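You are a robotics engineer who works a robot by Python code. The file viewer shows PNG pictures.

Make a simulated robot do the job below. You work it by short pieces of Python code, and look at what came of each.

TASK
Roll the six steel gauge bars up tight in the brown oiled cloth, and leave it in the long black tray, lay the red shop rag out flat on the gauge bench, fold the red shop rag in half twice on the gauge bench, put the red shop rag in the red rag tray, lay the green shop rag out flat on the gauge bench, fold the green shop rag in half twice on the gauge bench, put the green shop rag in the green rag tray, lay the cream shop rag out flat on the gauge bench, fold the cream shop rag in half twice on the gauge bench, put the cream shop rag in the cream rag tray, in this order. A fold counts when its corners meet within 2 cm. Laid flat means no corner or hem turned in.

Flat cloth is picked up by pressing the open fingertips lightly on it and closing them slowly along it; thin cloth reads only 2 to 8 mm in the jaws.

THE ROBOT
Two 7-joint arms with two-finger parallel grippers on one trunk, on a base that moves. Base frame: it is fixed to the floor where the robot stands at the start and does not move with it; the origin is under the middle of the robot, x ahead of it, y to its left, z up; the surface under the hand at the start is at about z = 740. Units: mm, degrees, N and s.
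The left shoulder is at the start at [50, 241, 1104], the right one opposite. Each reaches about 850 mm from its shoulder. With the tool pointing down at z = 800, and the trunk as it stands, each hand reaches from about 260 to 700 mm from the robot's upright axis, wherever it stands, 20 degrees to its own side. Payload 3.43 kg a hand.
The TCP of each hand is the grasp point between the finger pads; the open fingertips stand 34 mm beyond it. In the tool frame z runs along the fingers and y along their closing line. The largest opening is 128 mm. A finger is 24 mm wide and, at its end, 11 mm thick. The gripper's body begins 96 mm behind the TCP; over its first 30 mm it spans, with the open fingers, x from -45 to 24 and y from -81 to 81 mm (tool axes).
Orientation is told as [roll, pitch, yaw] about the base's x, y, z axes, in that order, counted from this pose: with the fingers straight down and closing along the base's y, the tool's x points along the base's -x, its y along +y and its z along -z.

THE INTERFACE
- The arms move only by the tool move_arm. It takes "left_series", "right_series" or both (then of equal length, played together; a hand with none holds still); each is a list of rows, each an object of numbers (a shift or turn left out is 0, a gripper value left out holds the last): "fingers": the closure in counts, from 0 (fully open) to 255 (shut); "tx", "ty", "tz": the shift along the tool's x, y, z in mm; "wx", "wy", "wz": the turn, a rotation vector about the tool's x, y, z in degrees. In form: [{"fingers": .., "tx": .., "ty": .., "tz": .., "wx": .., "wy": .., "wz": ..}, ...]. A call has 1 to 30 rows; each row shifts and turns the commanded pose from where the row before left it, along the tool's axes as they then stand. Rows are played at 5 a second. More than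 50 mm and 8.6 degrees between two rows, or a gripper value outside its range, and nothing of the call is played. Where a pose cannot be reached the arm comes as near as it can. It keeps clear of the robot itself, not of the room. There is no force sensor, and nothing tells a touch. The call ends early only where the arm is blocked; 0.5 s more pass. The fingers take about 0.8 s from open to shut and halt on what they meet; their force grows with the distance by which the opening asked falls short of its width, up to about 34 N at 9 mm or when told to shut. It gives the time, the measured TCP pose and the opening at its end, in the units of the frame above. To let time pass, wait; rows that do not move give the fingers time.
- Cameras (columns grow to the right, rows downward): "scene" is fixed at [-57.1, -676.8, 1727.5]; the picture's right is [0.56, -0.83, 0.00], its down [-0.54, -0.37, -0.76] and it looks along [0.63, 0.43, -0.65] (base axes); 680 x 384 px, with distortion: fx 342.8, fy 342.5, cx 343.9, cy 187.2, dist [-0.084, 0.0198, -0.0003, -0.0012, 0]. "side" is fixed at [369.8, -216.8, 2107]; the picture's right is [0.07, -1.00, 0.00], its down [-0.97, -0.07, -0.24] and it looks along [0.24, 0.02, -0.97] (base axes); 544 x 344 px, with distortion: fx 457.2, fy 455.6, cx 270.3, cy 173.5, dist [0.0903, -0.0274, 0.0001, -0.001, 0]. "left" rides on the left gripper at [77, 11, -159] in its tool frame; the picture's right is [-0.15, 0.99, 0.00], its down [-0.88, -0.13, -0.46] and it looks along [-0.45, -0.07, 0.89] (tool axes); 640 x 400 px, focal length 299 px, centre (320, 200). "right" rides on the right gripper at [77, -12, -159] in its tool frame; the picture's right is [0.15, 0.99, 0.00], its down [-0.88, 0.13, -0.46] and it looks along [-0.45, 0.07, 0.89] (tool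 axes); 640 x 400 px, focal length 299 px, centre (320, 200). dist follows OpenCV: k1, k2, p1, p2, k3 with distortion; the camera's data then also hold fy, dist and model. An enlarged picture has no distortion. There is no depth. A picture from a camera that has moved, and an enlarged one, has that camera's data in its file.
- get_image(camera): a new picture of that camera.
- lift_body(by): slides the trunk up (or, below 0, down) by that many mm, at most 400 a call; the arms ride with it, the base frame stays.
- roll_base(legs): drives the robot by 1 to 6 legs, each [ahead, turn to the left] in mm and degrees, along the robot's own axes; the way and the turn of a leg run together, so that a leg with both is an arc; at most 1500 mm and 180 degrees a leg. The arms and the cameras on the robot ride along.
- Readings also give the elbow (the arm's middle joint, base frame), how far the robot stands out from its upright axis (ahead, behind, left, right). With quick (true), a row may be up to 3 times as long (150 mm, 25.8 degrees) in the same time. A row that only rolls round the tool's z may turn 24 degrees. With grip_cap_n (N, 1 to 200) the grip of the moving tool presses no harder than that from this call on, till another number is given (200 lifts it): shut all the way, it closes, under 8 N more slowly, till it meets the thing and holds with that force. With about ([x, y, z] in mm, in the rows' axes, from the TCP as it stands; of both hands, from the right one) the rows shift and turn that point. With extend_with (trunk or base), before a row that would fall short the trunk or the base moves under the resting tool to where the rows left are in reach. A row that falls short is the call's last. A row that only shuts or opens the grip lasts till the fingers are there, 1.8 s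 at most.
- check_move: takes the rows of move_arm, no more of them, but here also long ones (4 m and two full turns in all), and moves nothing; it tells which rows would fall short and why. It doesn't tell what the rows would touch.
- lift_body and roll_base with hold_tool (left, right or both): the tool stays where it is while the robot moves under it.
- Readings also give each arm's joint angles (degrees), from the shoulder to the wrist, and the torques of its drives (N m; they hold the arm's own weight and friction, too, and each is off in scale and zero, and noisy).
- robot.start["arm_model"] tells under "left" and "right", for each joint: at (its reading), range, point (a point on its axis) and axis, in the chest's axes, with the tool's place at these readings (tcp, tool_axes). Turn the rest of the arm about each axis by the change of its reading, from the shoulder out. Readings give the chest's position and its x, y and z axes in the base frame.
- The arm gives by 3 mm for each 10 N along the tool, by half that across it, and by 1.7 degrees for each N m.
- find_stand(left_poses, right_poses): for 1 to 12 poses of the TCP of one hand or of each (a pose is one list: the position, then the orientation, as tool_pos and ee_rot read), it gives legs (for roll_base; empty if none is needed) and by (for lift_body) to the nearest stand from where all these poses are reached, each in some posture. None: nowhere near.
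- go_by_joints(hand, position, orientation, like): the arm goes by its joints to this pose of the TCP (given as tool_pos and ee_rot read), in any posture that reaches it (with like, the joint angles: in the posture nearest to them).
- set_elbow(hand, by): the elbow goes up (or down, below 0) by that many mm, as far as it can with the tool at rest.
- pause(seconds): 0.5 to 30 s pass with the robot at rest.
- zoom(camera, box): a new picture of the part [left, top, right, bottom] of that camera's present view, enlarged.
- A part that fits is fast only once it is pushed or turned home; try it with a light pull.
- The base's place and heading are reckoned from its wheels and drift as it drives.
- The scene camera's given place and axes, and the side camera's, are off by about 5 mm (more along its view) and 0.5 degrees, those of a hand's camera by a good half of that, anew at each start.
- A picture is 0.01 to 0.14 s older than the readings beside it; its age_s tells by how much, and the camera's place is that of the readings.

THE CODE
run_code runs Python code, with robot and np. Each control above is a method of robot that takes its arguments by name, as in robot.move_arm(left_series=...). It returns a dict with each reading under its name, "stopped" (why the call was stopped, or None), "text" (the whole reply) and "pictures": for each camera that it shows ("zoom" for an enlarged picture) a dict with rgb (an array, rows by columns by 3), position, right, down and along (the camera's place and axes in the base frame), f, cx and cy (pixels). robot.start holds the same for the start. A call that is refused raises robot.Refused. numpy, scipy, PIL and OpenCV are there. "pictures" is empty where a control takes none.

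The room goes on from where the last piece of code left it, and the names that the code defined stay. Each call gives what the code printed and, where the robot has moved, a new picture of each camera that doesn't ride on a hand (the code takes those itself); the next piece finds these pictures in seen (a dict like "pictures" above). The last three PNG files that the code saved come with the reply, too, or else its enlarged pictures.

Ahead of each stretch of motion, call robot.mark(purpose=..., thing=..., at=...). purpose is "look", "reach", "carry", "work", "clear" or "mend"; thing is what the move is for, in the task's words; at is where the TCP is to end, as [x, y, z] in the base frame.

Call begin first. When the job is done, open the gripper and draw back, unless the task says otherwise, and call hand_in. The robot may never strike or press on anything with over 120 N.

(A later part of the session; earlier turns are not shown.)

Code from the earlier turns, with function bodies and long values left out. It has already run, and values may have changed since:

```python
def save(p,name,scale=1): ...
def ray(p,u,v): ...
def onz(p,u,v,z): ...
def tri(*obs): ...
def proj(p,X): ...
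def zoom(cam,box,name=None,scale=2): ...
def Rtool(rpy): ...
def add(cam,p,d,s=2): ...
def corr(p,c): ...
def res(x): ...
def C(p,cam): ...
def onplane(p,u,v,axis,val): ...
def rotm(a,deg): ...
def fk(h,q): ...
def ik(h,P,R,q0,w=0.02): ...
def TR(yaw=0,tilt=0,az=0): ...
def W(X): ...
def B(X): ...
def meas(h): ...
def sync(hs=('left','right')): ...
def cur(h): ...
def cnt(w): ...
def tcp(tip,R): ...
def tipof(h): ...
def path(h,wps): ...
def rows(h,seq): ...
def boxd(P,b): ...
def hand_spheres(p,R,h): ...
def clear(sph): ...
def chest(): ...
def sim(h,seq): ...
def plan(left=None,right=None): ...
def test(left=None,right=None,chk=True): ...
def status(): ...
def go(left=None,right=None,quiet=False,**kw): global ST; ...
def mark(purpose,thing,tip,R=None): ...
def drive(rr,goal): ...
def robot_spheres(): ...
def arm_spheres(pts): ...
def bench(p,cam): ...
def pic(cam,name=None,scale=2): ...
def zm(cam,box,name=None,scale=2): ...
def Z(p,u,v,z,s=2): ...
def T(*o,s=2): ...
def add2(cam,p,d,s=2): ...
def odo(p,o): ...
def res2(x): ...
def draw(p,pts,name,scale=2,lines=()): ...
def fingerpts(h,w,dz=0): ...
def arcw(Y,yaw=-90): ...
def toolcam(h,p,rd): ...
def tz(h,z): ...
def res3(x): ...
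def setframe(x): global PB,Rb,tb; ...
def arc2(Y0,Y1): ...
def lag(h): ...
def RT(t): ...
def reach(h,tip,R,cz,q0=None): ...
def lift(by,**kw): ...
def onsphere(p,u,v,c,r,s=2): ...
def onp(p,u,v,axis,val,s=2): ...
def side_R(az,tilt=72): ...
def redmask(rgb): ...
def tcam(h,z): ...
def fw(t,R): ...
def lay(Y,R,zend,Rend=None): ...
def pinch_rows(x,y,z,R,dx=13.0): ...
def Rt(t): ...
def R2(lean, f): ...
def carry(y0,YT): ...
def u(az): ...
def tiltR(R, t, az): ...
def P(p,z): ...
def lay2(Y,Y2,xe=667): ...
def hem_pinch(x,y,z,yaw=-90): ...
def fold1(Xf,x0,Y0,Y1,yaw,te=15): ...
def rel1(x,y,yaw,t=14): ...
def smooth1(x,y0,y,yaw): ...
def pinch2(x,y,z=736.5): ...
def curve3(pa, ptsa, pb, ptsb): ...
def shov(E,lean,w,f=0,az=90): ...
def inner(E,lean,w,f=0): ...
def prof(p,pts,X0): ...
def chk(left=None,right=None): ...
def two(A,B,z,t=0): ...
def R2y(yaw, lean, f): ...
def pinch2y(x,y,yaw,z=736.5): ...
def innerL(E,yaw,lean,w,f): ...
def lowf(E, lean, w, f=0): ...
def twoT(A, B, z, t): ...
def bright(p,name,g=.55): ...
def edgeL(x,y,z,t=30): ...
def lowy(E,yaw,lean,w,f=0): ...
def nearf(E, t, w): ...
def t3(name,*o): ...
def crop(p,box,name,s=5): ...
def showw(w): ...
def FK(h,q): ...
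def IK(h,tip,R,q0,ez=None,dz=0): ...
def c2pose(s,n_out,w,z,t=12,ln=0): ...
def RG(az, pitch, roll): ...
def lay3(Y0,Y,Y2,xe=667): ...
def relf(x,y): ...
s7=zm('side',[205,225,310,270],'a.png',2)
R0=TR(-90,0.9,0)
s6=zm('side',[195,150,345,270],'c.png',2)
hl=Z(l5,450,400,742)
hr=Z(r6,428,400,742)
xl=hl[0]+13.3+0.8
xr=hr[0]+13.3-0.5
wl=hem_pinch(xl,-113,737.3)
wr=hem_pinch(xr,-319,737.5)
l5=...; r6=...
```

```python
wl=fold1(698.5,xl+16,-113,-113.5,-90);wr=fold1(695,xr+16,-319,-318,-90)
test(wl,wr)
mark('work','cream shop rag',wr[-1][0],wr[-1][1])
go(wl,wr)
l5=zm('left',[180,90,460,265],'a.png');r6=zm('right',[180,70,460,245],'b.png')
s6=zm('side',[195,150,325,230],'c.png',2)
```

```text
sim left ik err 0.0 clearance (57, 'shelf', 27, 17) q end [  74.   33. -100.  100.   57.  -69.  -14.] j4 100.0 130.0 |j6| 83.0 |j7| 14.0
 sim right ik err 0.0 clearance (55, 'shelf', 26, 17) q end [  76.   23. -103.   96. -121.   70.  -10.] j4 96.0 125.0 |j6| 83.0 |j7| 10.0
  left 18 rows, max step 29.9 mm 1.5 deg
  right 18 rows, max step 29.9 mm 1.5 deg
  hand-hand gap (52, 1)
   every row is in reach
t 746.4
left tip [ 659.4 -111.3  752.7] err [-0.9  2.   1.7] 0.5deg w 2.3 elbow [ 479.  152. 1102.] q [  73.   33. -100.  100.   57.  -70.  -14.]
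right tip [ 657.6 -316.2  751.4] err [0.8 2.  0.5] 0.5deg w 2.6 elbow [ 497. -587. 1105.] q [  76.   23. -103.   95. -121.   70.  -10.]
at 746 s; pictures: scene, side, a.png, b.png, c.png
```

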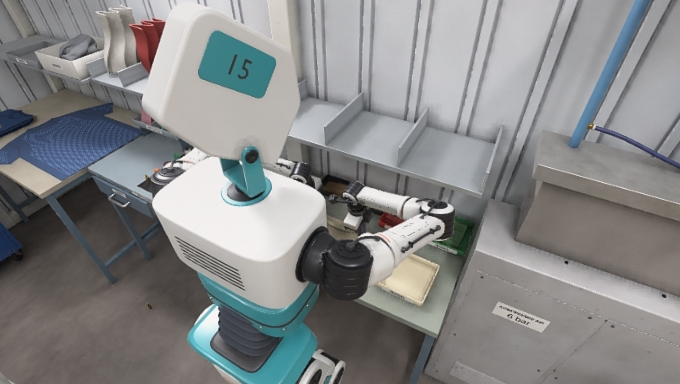

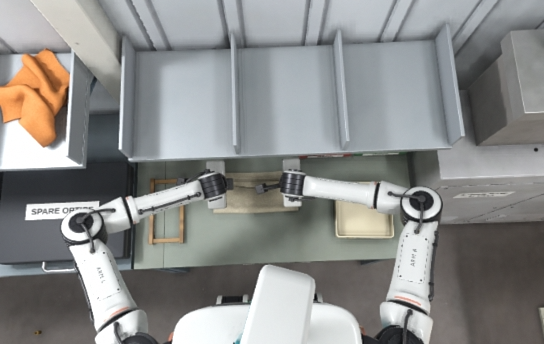

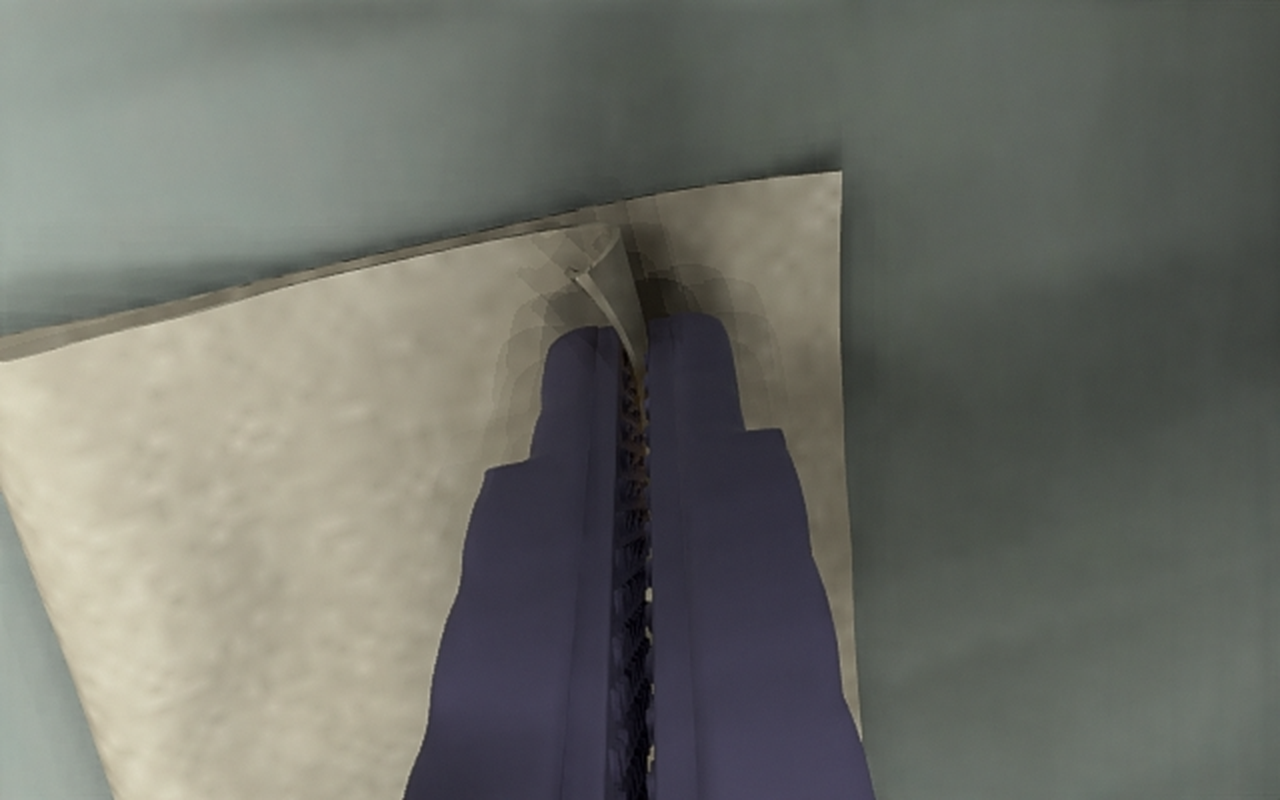

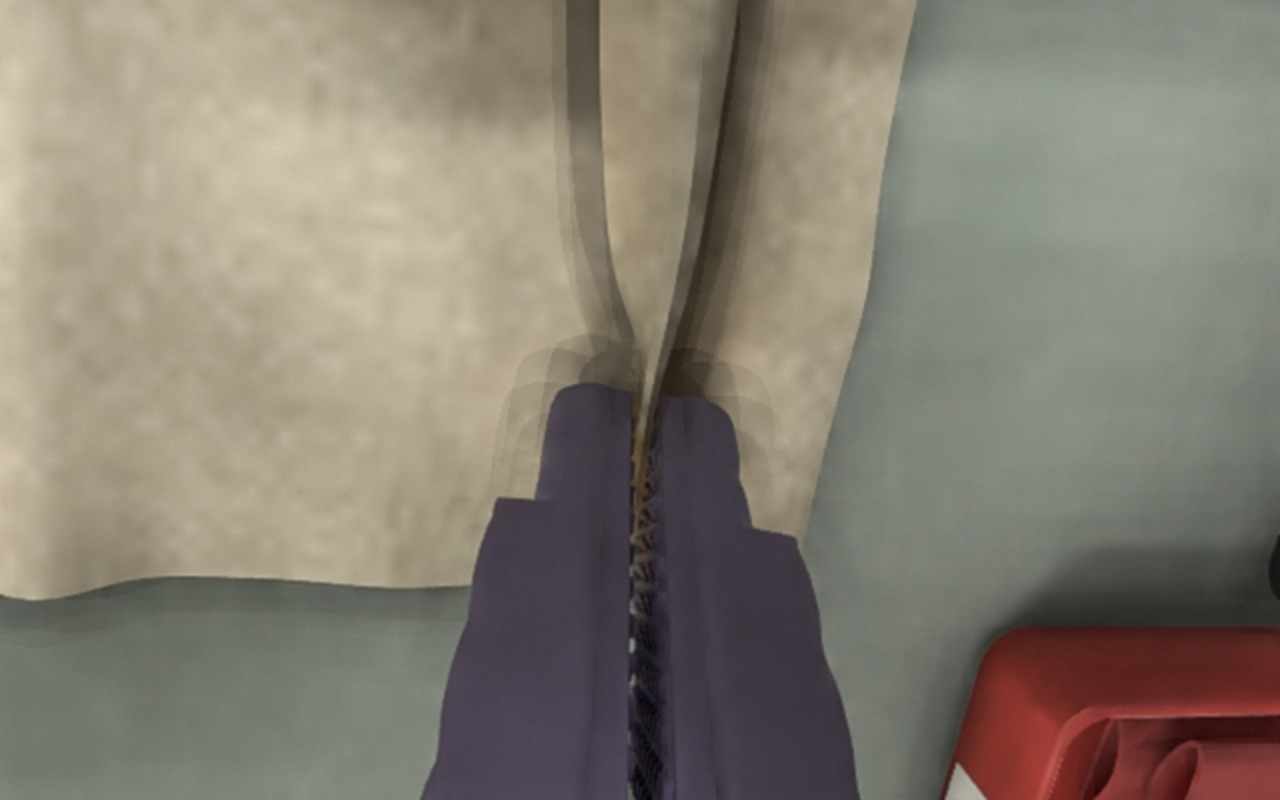

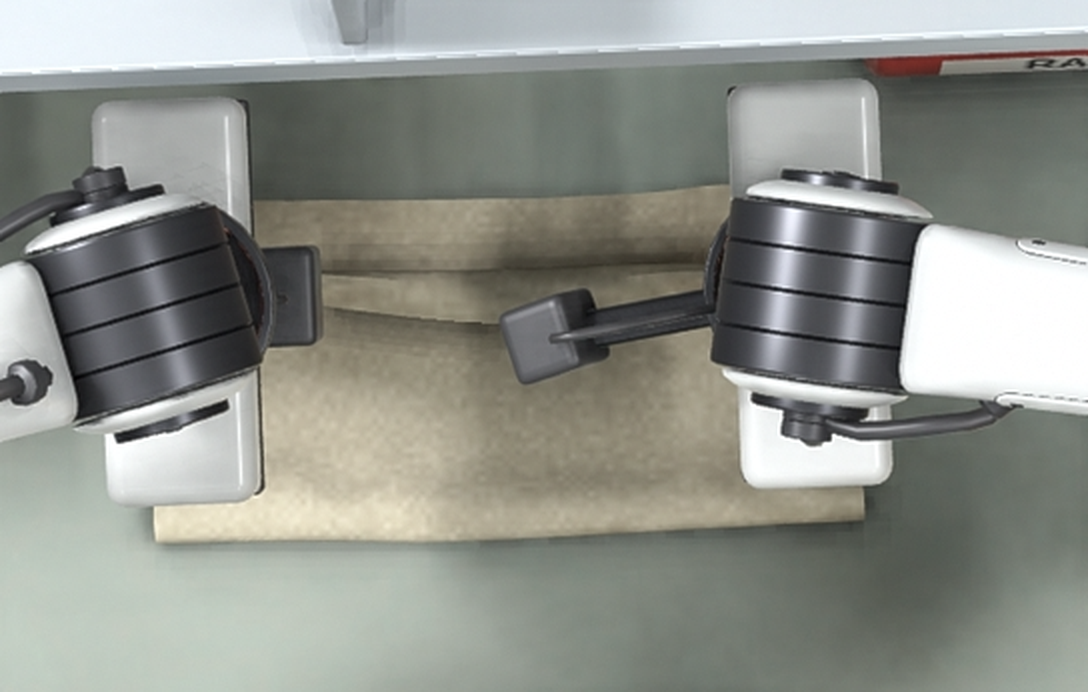

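```python
wl=rel1(665,-112.8,-90);wr=rel1(660.5,-318.8,-90)
mark('work','cream shop rag',wr[-2][0],wr[-2][1])
go(wl,wr)
l5=zm('left',[180,90,460,265],'a.png');r6=zm('right',[180,70,460,245],'b.png')
s6=zm('side',[195,150,325,230],'c.png',2)
```

```text
t 749.1
left tip [ 680.6 -110.   755.8] err [-0.5  2.6  0.8] 0.4deg w 33.7 elbow [ 486.  145. 1107.] q [  75.   32. -100.   95.   61.  -69.  -18.]
right tip [ 676.1 -318.9  756.1] err [-0.3  0.   1.2] 0.3deg w 34.1 elbow [ 499. -580. 1108.] q [  76.   22. -102.   90. -118.   70.  -15.]
at 749 s; pictures: scene, side, a.png, b.png, c.png
```

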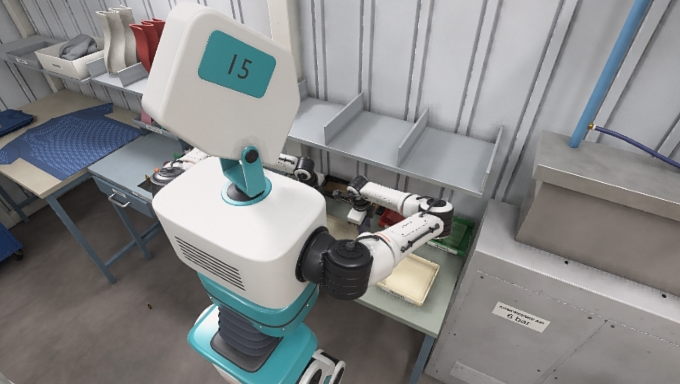

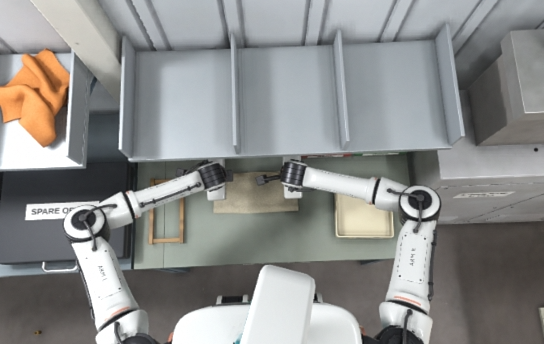

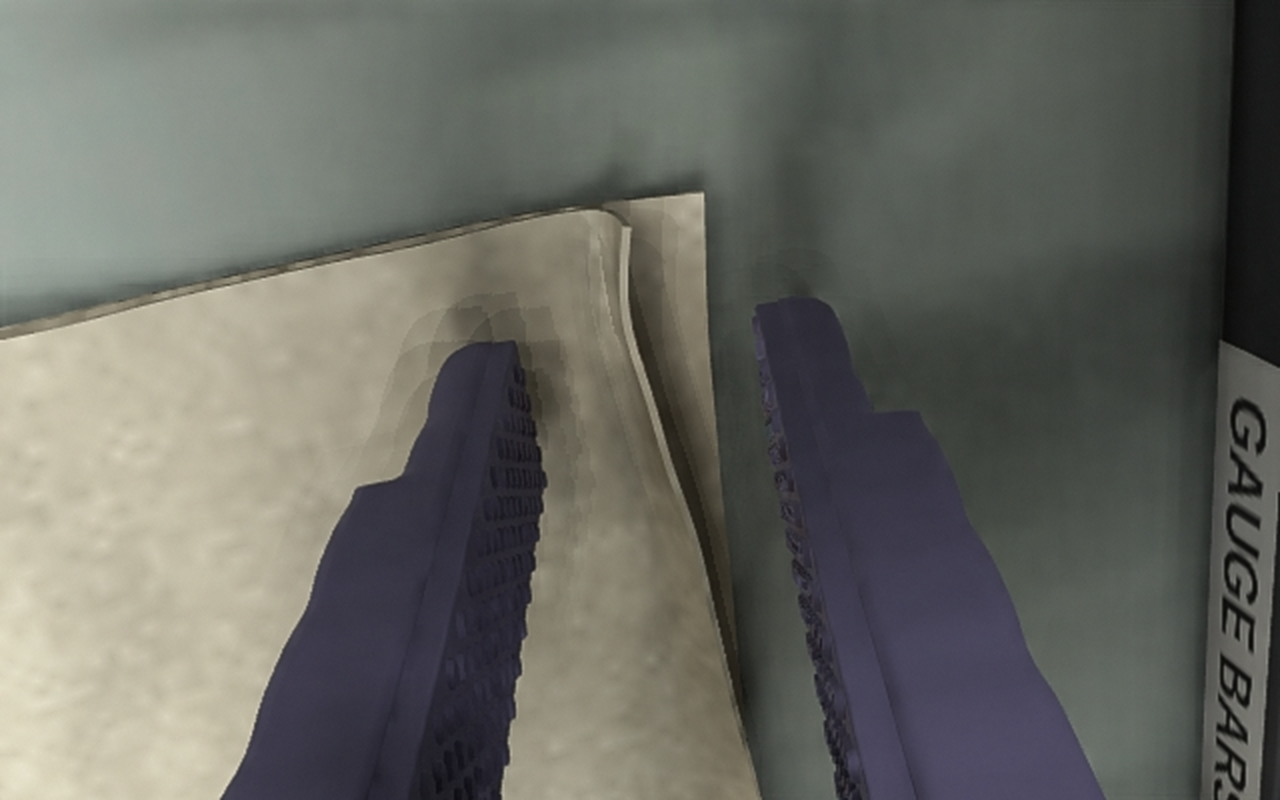

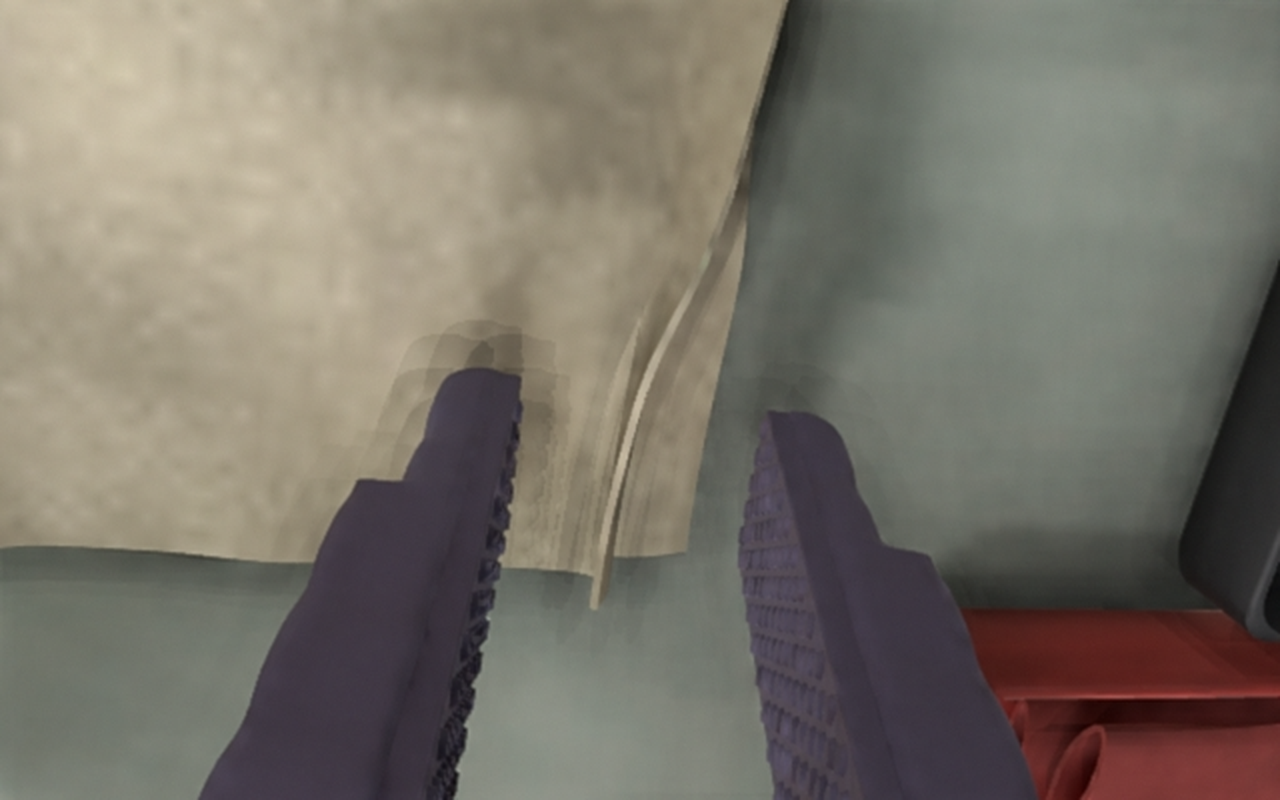

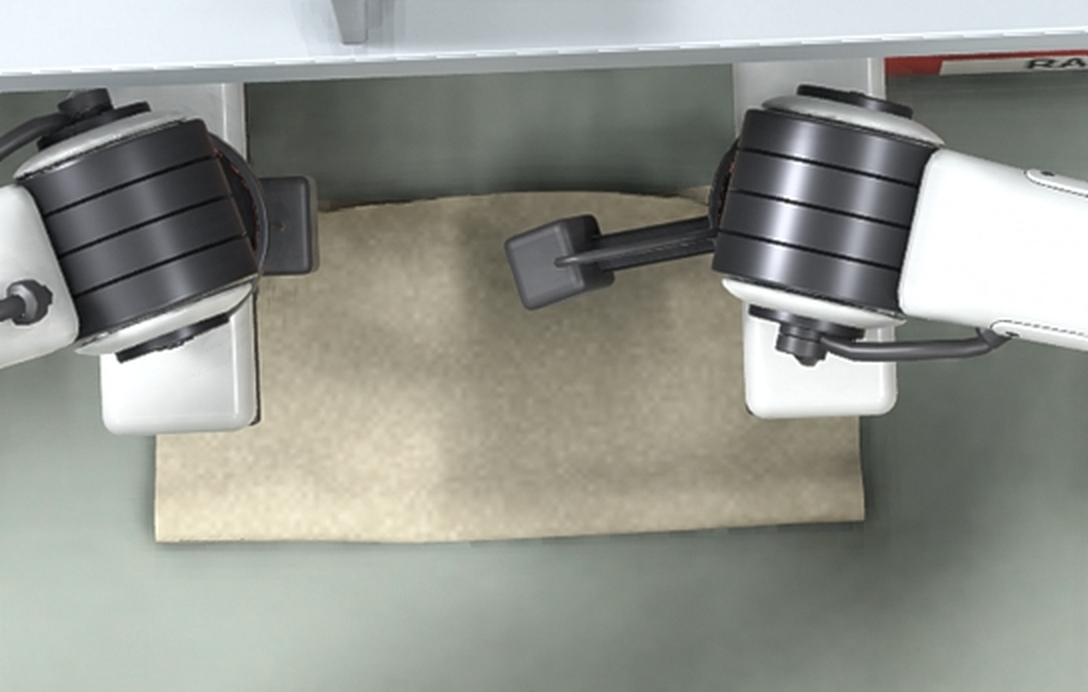

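```python
print('left base',Z(l5,603,208,745).round(1),'tip',Z(l5,627,227,753).round(1),'lower corner',Z(l5,704,192,743).round(1))
print('right base',Z(r6,592,574,744.5).round(1),'tip',Z(r6,594,608,756).round(1),'lower corner',Z(r6,688,551,742.5).round(1))
print('fold',Z(s6,156,542,748).round(1),Z(s6,500,540,748).round(1),Z(s6,864,519,748).round(1),'far mid',Z(s6,530,191,744).round(1))
```

```text
left base [680.  -85.3 745. ] tip [681.6 -86.8 753. ] lower corner [696.2 -86.6 743. ]
right base [ 674.9 -343.7  744.5] tip [ 672.8 -343.8  756. ] lower corner [ 691.5 -340.1  742.5]
fold [567.4 -85.  748. ] [ 563.5 -209.3  748. ] [ 566.2 -341.1  748. ] far mid [ 694.2 -224.   744. ]
at 749 s; pictures: none, as the robot has not moved
```

```python
def smooth2(x,y0,y,yaw=-90):
    return [((x-17,(y0+y)/2,755),TR(yaw,19,0),3,28),((x,y,754),TR(yaw,23,0),4,26),((x+1,y,748.3),TR(yaw,23,0),2),(None,None,5),((x,y,768),TR(yaw,22,0),2),((x-8,y,780),TR(yaw,20,0),2)]
wl=smooth2(707,-112.8,-106);wr=smooth2(702,-318.8,-326)
test(wl,wr,chk=False)
mark('work','cream shop rag',wr[2][0],wr[2][1])
go(wl,wr)
l5=zm('left',[180,90,460,265],'a.png');r6=zm('right',[180,70,460,245],'b.png')
s6=zm('side',[195,150,325,230],'c.png',2)
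```

```text
sim left ik err 0.0 clearance (33, 'shelf', 28, 17) q end [ 76.  34. -99.  99.  56. -69. -15.] j4 96.0 99.0 |j6| 69.0 |j7| 17.0
 sim right ik err 0.0 clearance (33, 'shelf', 27, 17) q end [  78.   25. -102.   95. -123.   70.  -11.] j4 92.0 95.0 |j6| 70.0 |j7| 13.0
  left 18 rows, max step 11.8 mm 1.7 deg
  right 18 rows, max step 11.8 mm 1.7 deg
  hand-hand gap (55, 0)
t 753.2
left tip [ 698.  -102.4  781.7] err [-1.   3.3  1.7] 0.5deg w 25.5 elbow [ 483.  158. 1118.] q [  77.   34. -100.  100.   56.  -69.  -15.]
right tip [ 696.  -325.2  781.2] err [2.1 0.9 1.2] 0.3deg w 26.1 elbow [ 498. -593. 1122.] q [  79.   24. -103.   95. -122.   69.  -11.]
at 753 s; pictures: scene, side, a.png, b.png, c.png
```

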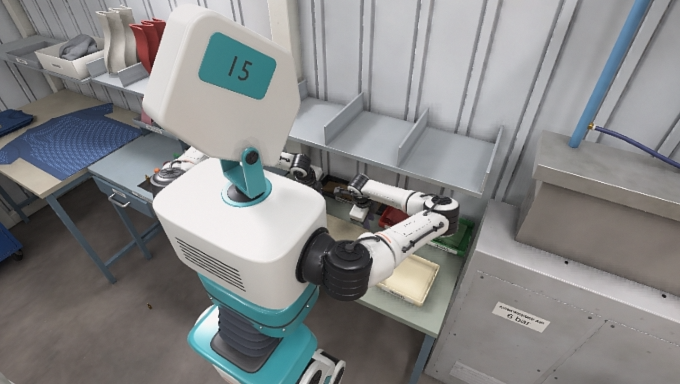

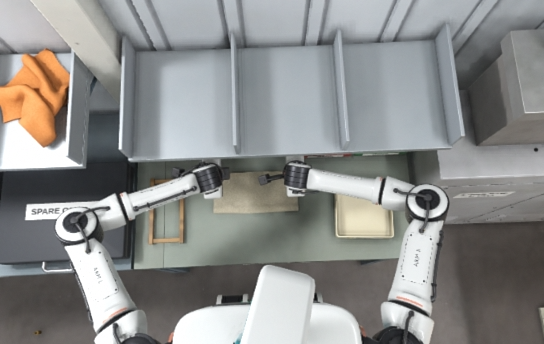

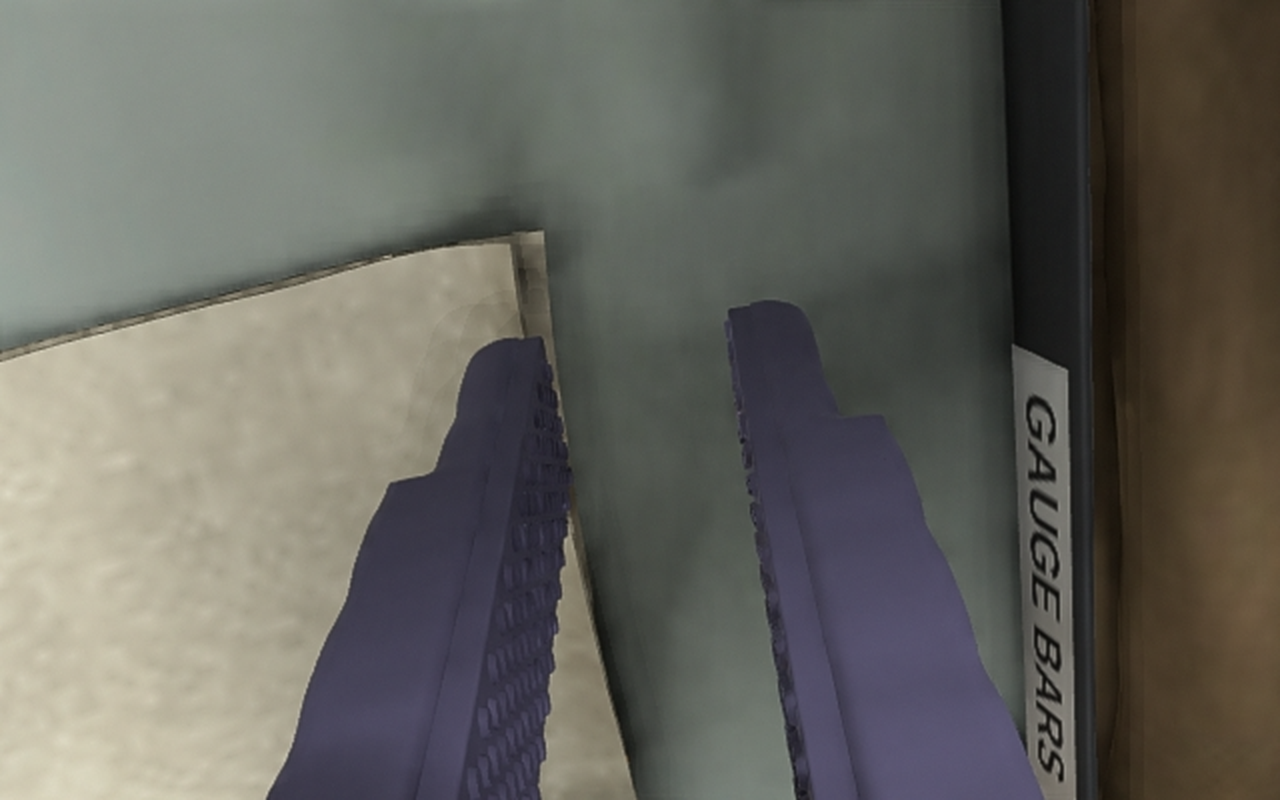

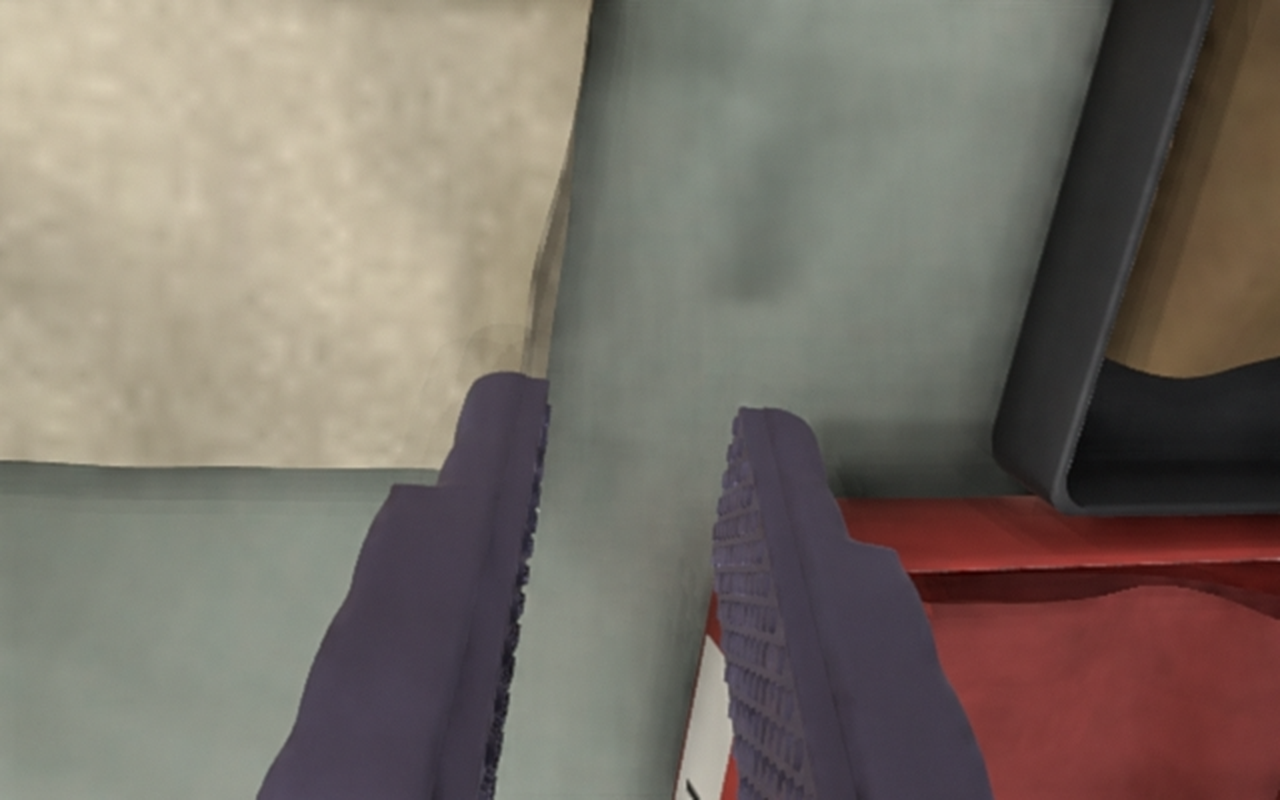

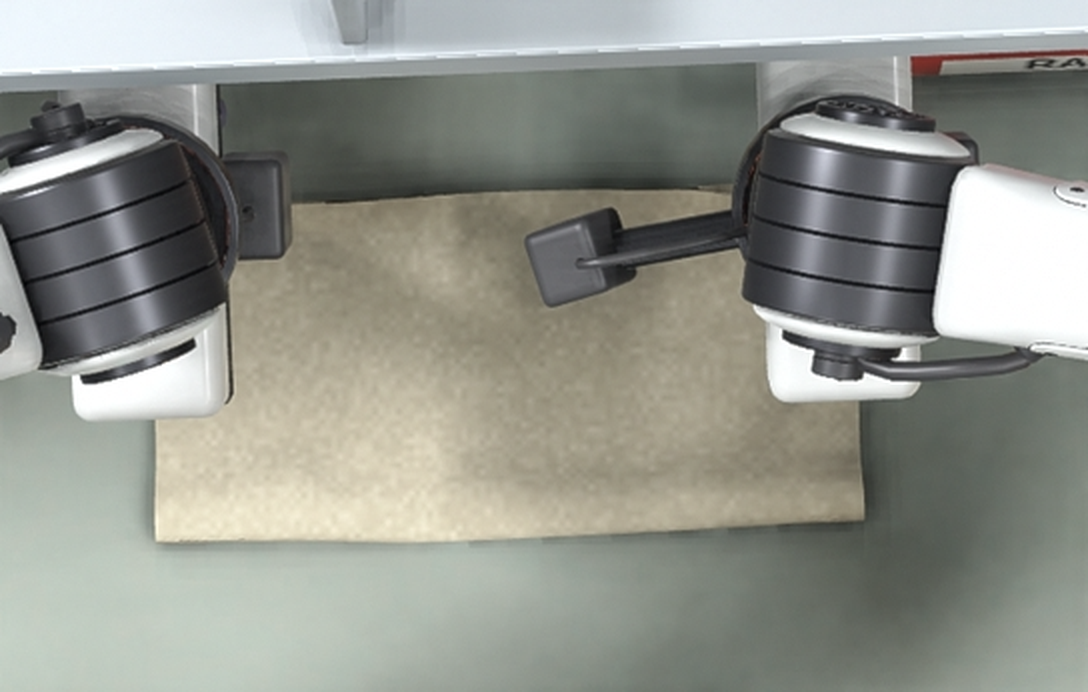

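```python
wl=[((665,-98,785),TR(-60,15,0),4),((648,-97,772),TR(-20,8,-20),5,44),((646,-97,760),R2(3,3),4),(None,None,1)]
wr=[((655,-375,795),TR(-62,20,35),4),((630,-420,800),TR(-28,24,65),5),((625,-440,800),TR(0,27,72),4,30)]
test(wl,wr)
mark('reach','cream shop rag',(646,-97,760),R2(3,3))
go(wl,wr)
l5=zm('left',[200,40,440,240],'a.png');r6=pic('right','b.png')
s6=zm('side',[195,150,325,230],'c.png',2)
```

```text
sim left ik err 0.0 clearance (27, 'shelf', 8, 5) q end [ 66.  35. -85.  94.  69. -78.  60.] j4 94.0 103.0 |j6| 78.0 |j7| 60.0
 sim right ik err 0.0 clearance (35, 'shelf', 28, 0) q end [  81.   61. -105.  105.  -84.   46. -143.] j4 99.0 110.0 |j6| 66.0 |j7| 143.0
  left 14 rows, max step 9.8 mm 8.2 deg
  right 14 rows, max step 19.8 mm 7.1 deg
  hand-hand gap (93, 0)
   every row is in reach
t 756.5
left tip [644.7 -95.8 761.1] err [-1.2  1.   1.1] 0.4deg w 43.4 elbow [ 463.  163. 1074.] q [ 65.  35. -84.  94.  68. -79.  59.]
right tip [ 624.8 -438.5  801.3] err [-0.2  1.7  1.4] 0.4deg w 30.1 elbow [ 382. -744. 1154.] q [  82.   60. -106.  105.  -85.   46. -142.]
at 757 s; pictures: scene, side, a.png, b.png, c.png
```

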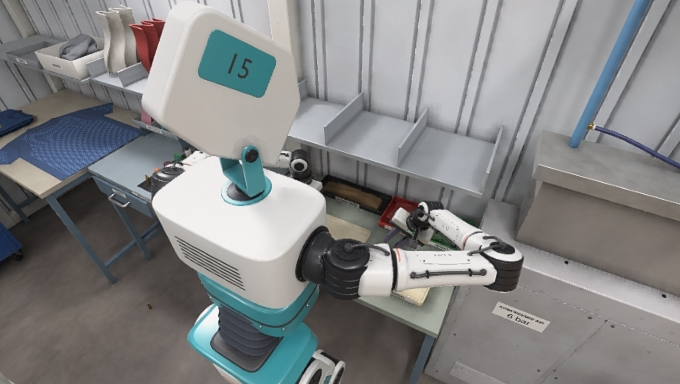

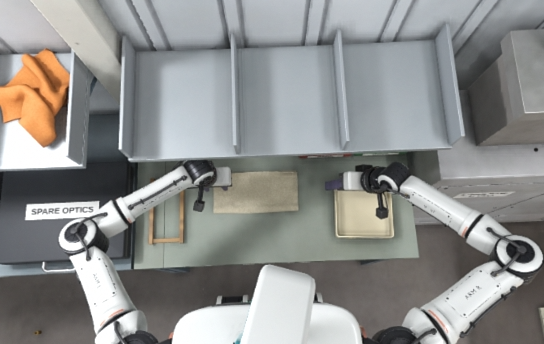

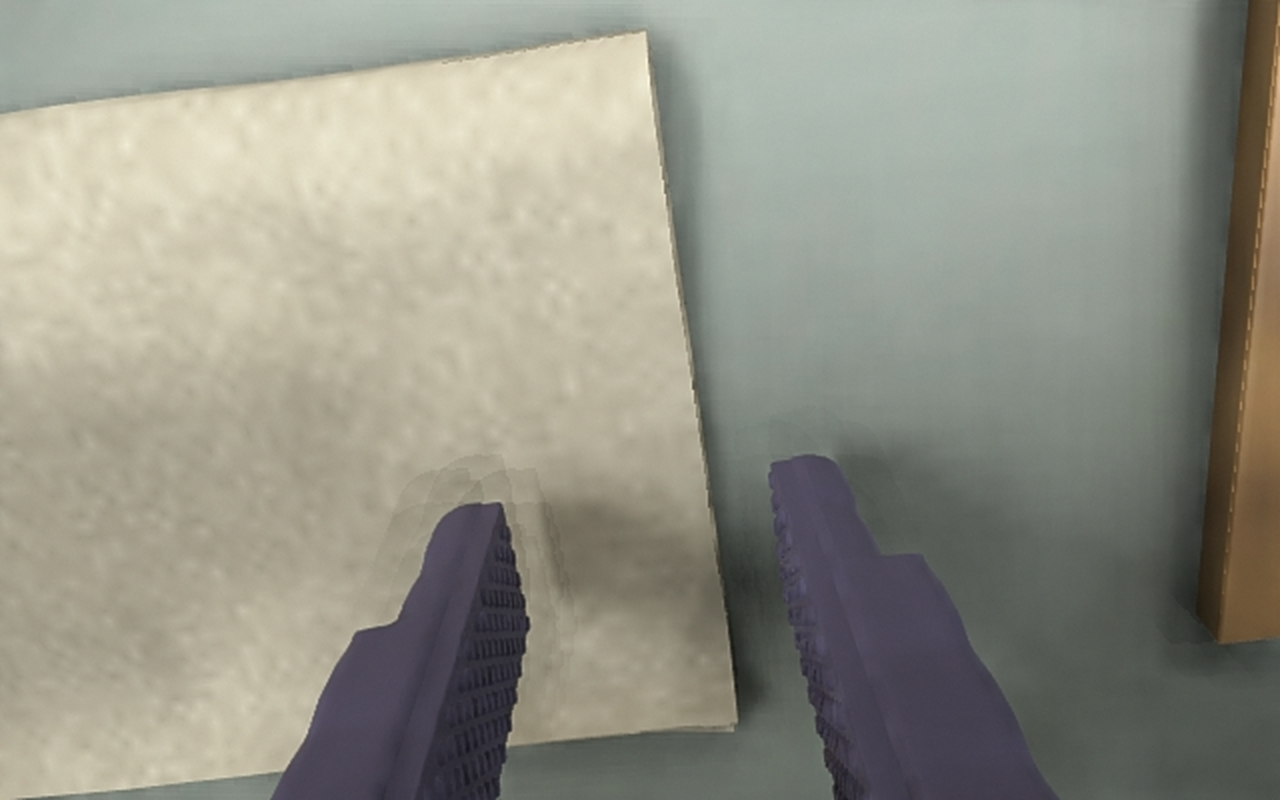

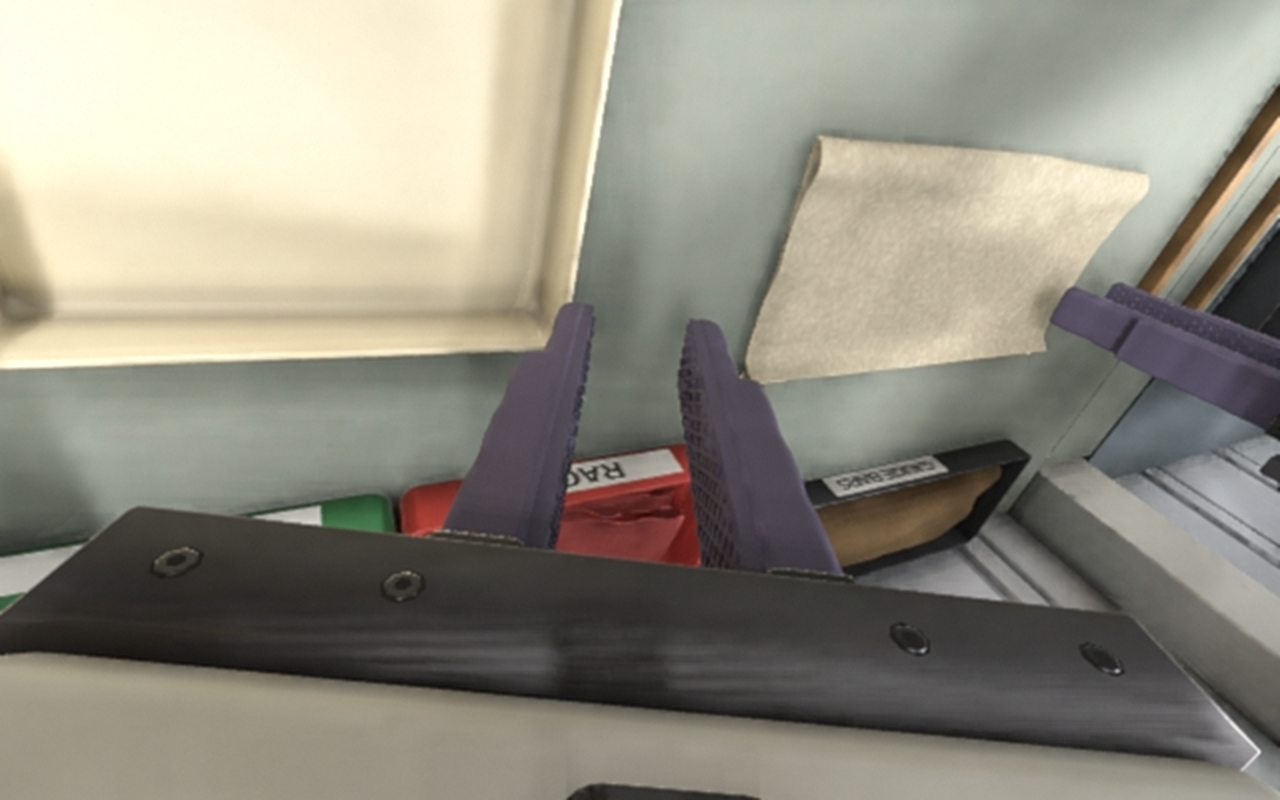

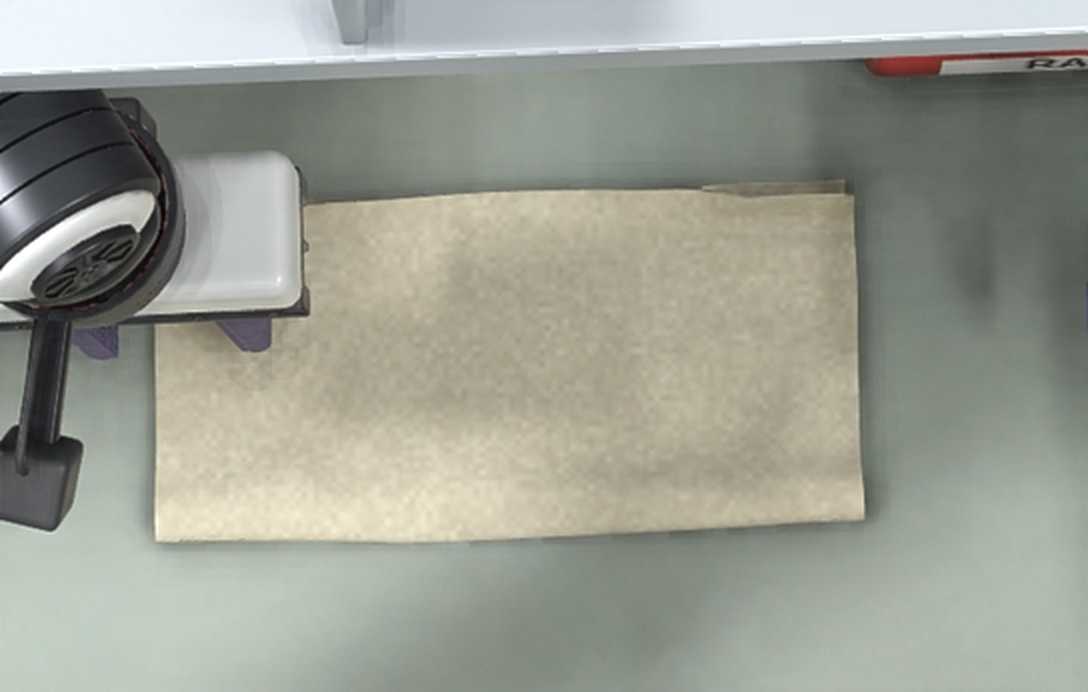

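```python
print('right corners',Z(s6,845,180,742.5).round(1),Z(s6,853,196,746).round(1),'near right',Z(s6,864,519,747).round(1),'near left',Z(s6,156,542,747).round(1))
for uv in [(647,31),(680,290),(700,420),(712,520),(738,723)]: print(Z(l5,*uv,743).round(1))
print('right hem',[Z(s6,u_,v_,744).round(1) for u_,v_ in [(857,280),(858,360),(860,440)]])
wl=pinch2y(647,-97.5,0.5);wl[0]=(wl[0][0],wl[0][1],2)
mark('work','cream shop rag',wl[-2][0],wl[-2][1])
go(wl)
l5=zm('left',[200,40,440,240],'a.png');r7=zm('right',[440,60,620,200],'b.png')
```

```text
right corners [ 694.4 -340.9  742.5] [ 687.2 -343.4  746. ] near right [ 566.4 -341.2  747. ] near left [567.5 -84.9 747. ]
[568.3 -83.4 743. ]
[607.4 -83.7 743. ]
[630.5 -83.3 743. ]
[649.9 -83.6 743. ]
[695.5 -83.8 743. ]
right hem [array([ 655.8, -343.3,  744. ]), array([ 625.7, -342.2,  744. ]), array([ 596. , -341.4,  744. ])]
t 760.2
left tip [ 647.  -112.4  741. ] err [0.  4.4 4.6] 1.3deg w 3.2 elbow [ 465.  151. 1062.] q [ 63.  33. -83.  88.  70. -76.  56.]
right tip [ 624.3 -438.4  801.5] err [-0.7  1.8  1.6] 0.4deg w 30.1 elbow [ 382. -744. 1154.] q [  82.   60. -106.  105.  -85.   46. -142.]
at 760 s; pictures: scene, side, a.png, b.png
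```

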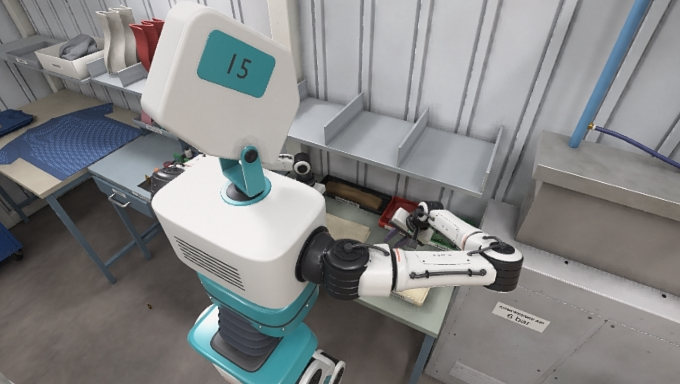

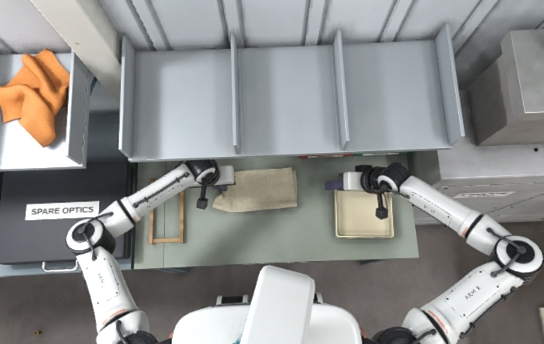

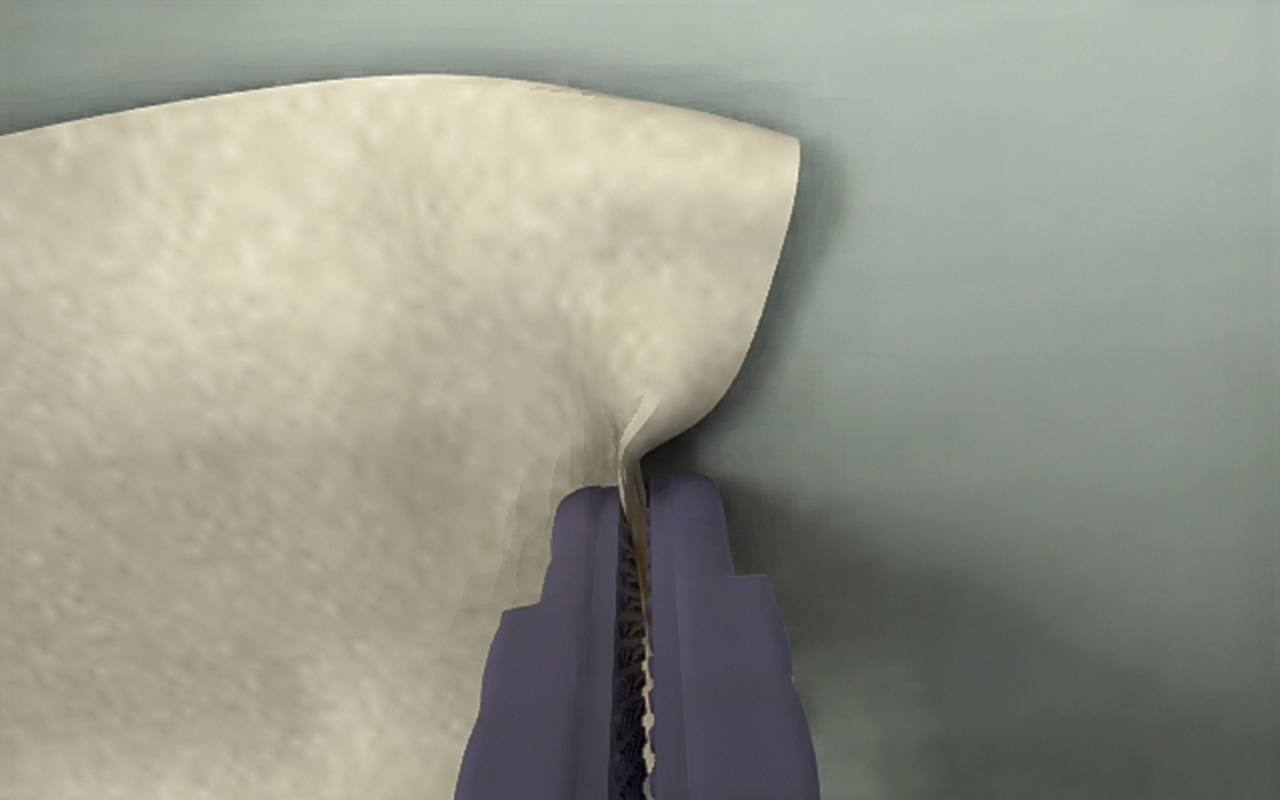

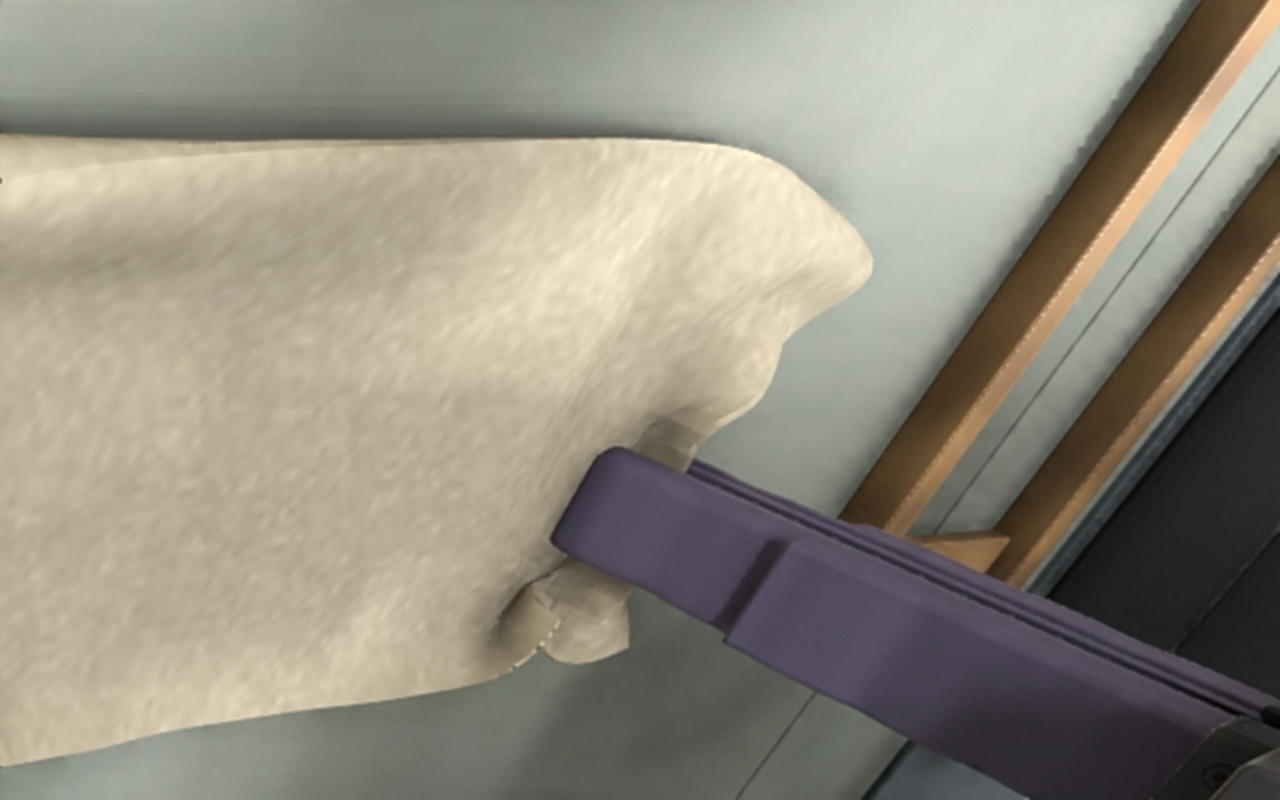

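```python
s6=zm('side',[195,150,325,230],'c.png',2)
r8=zm('right',[350,50,600,210],'b.png')
```

```text
at 760 s; pictures: c.png, b.png
```

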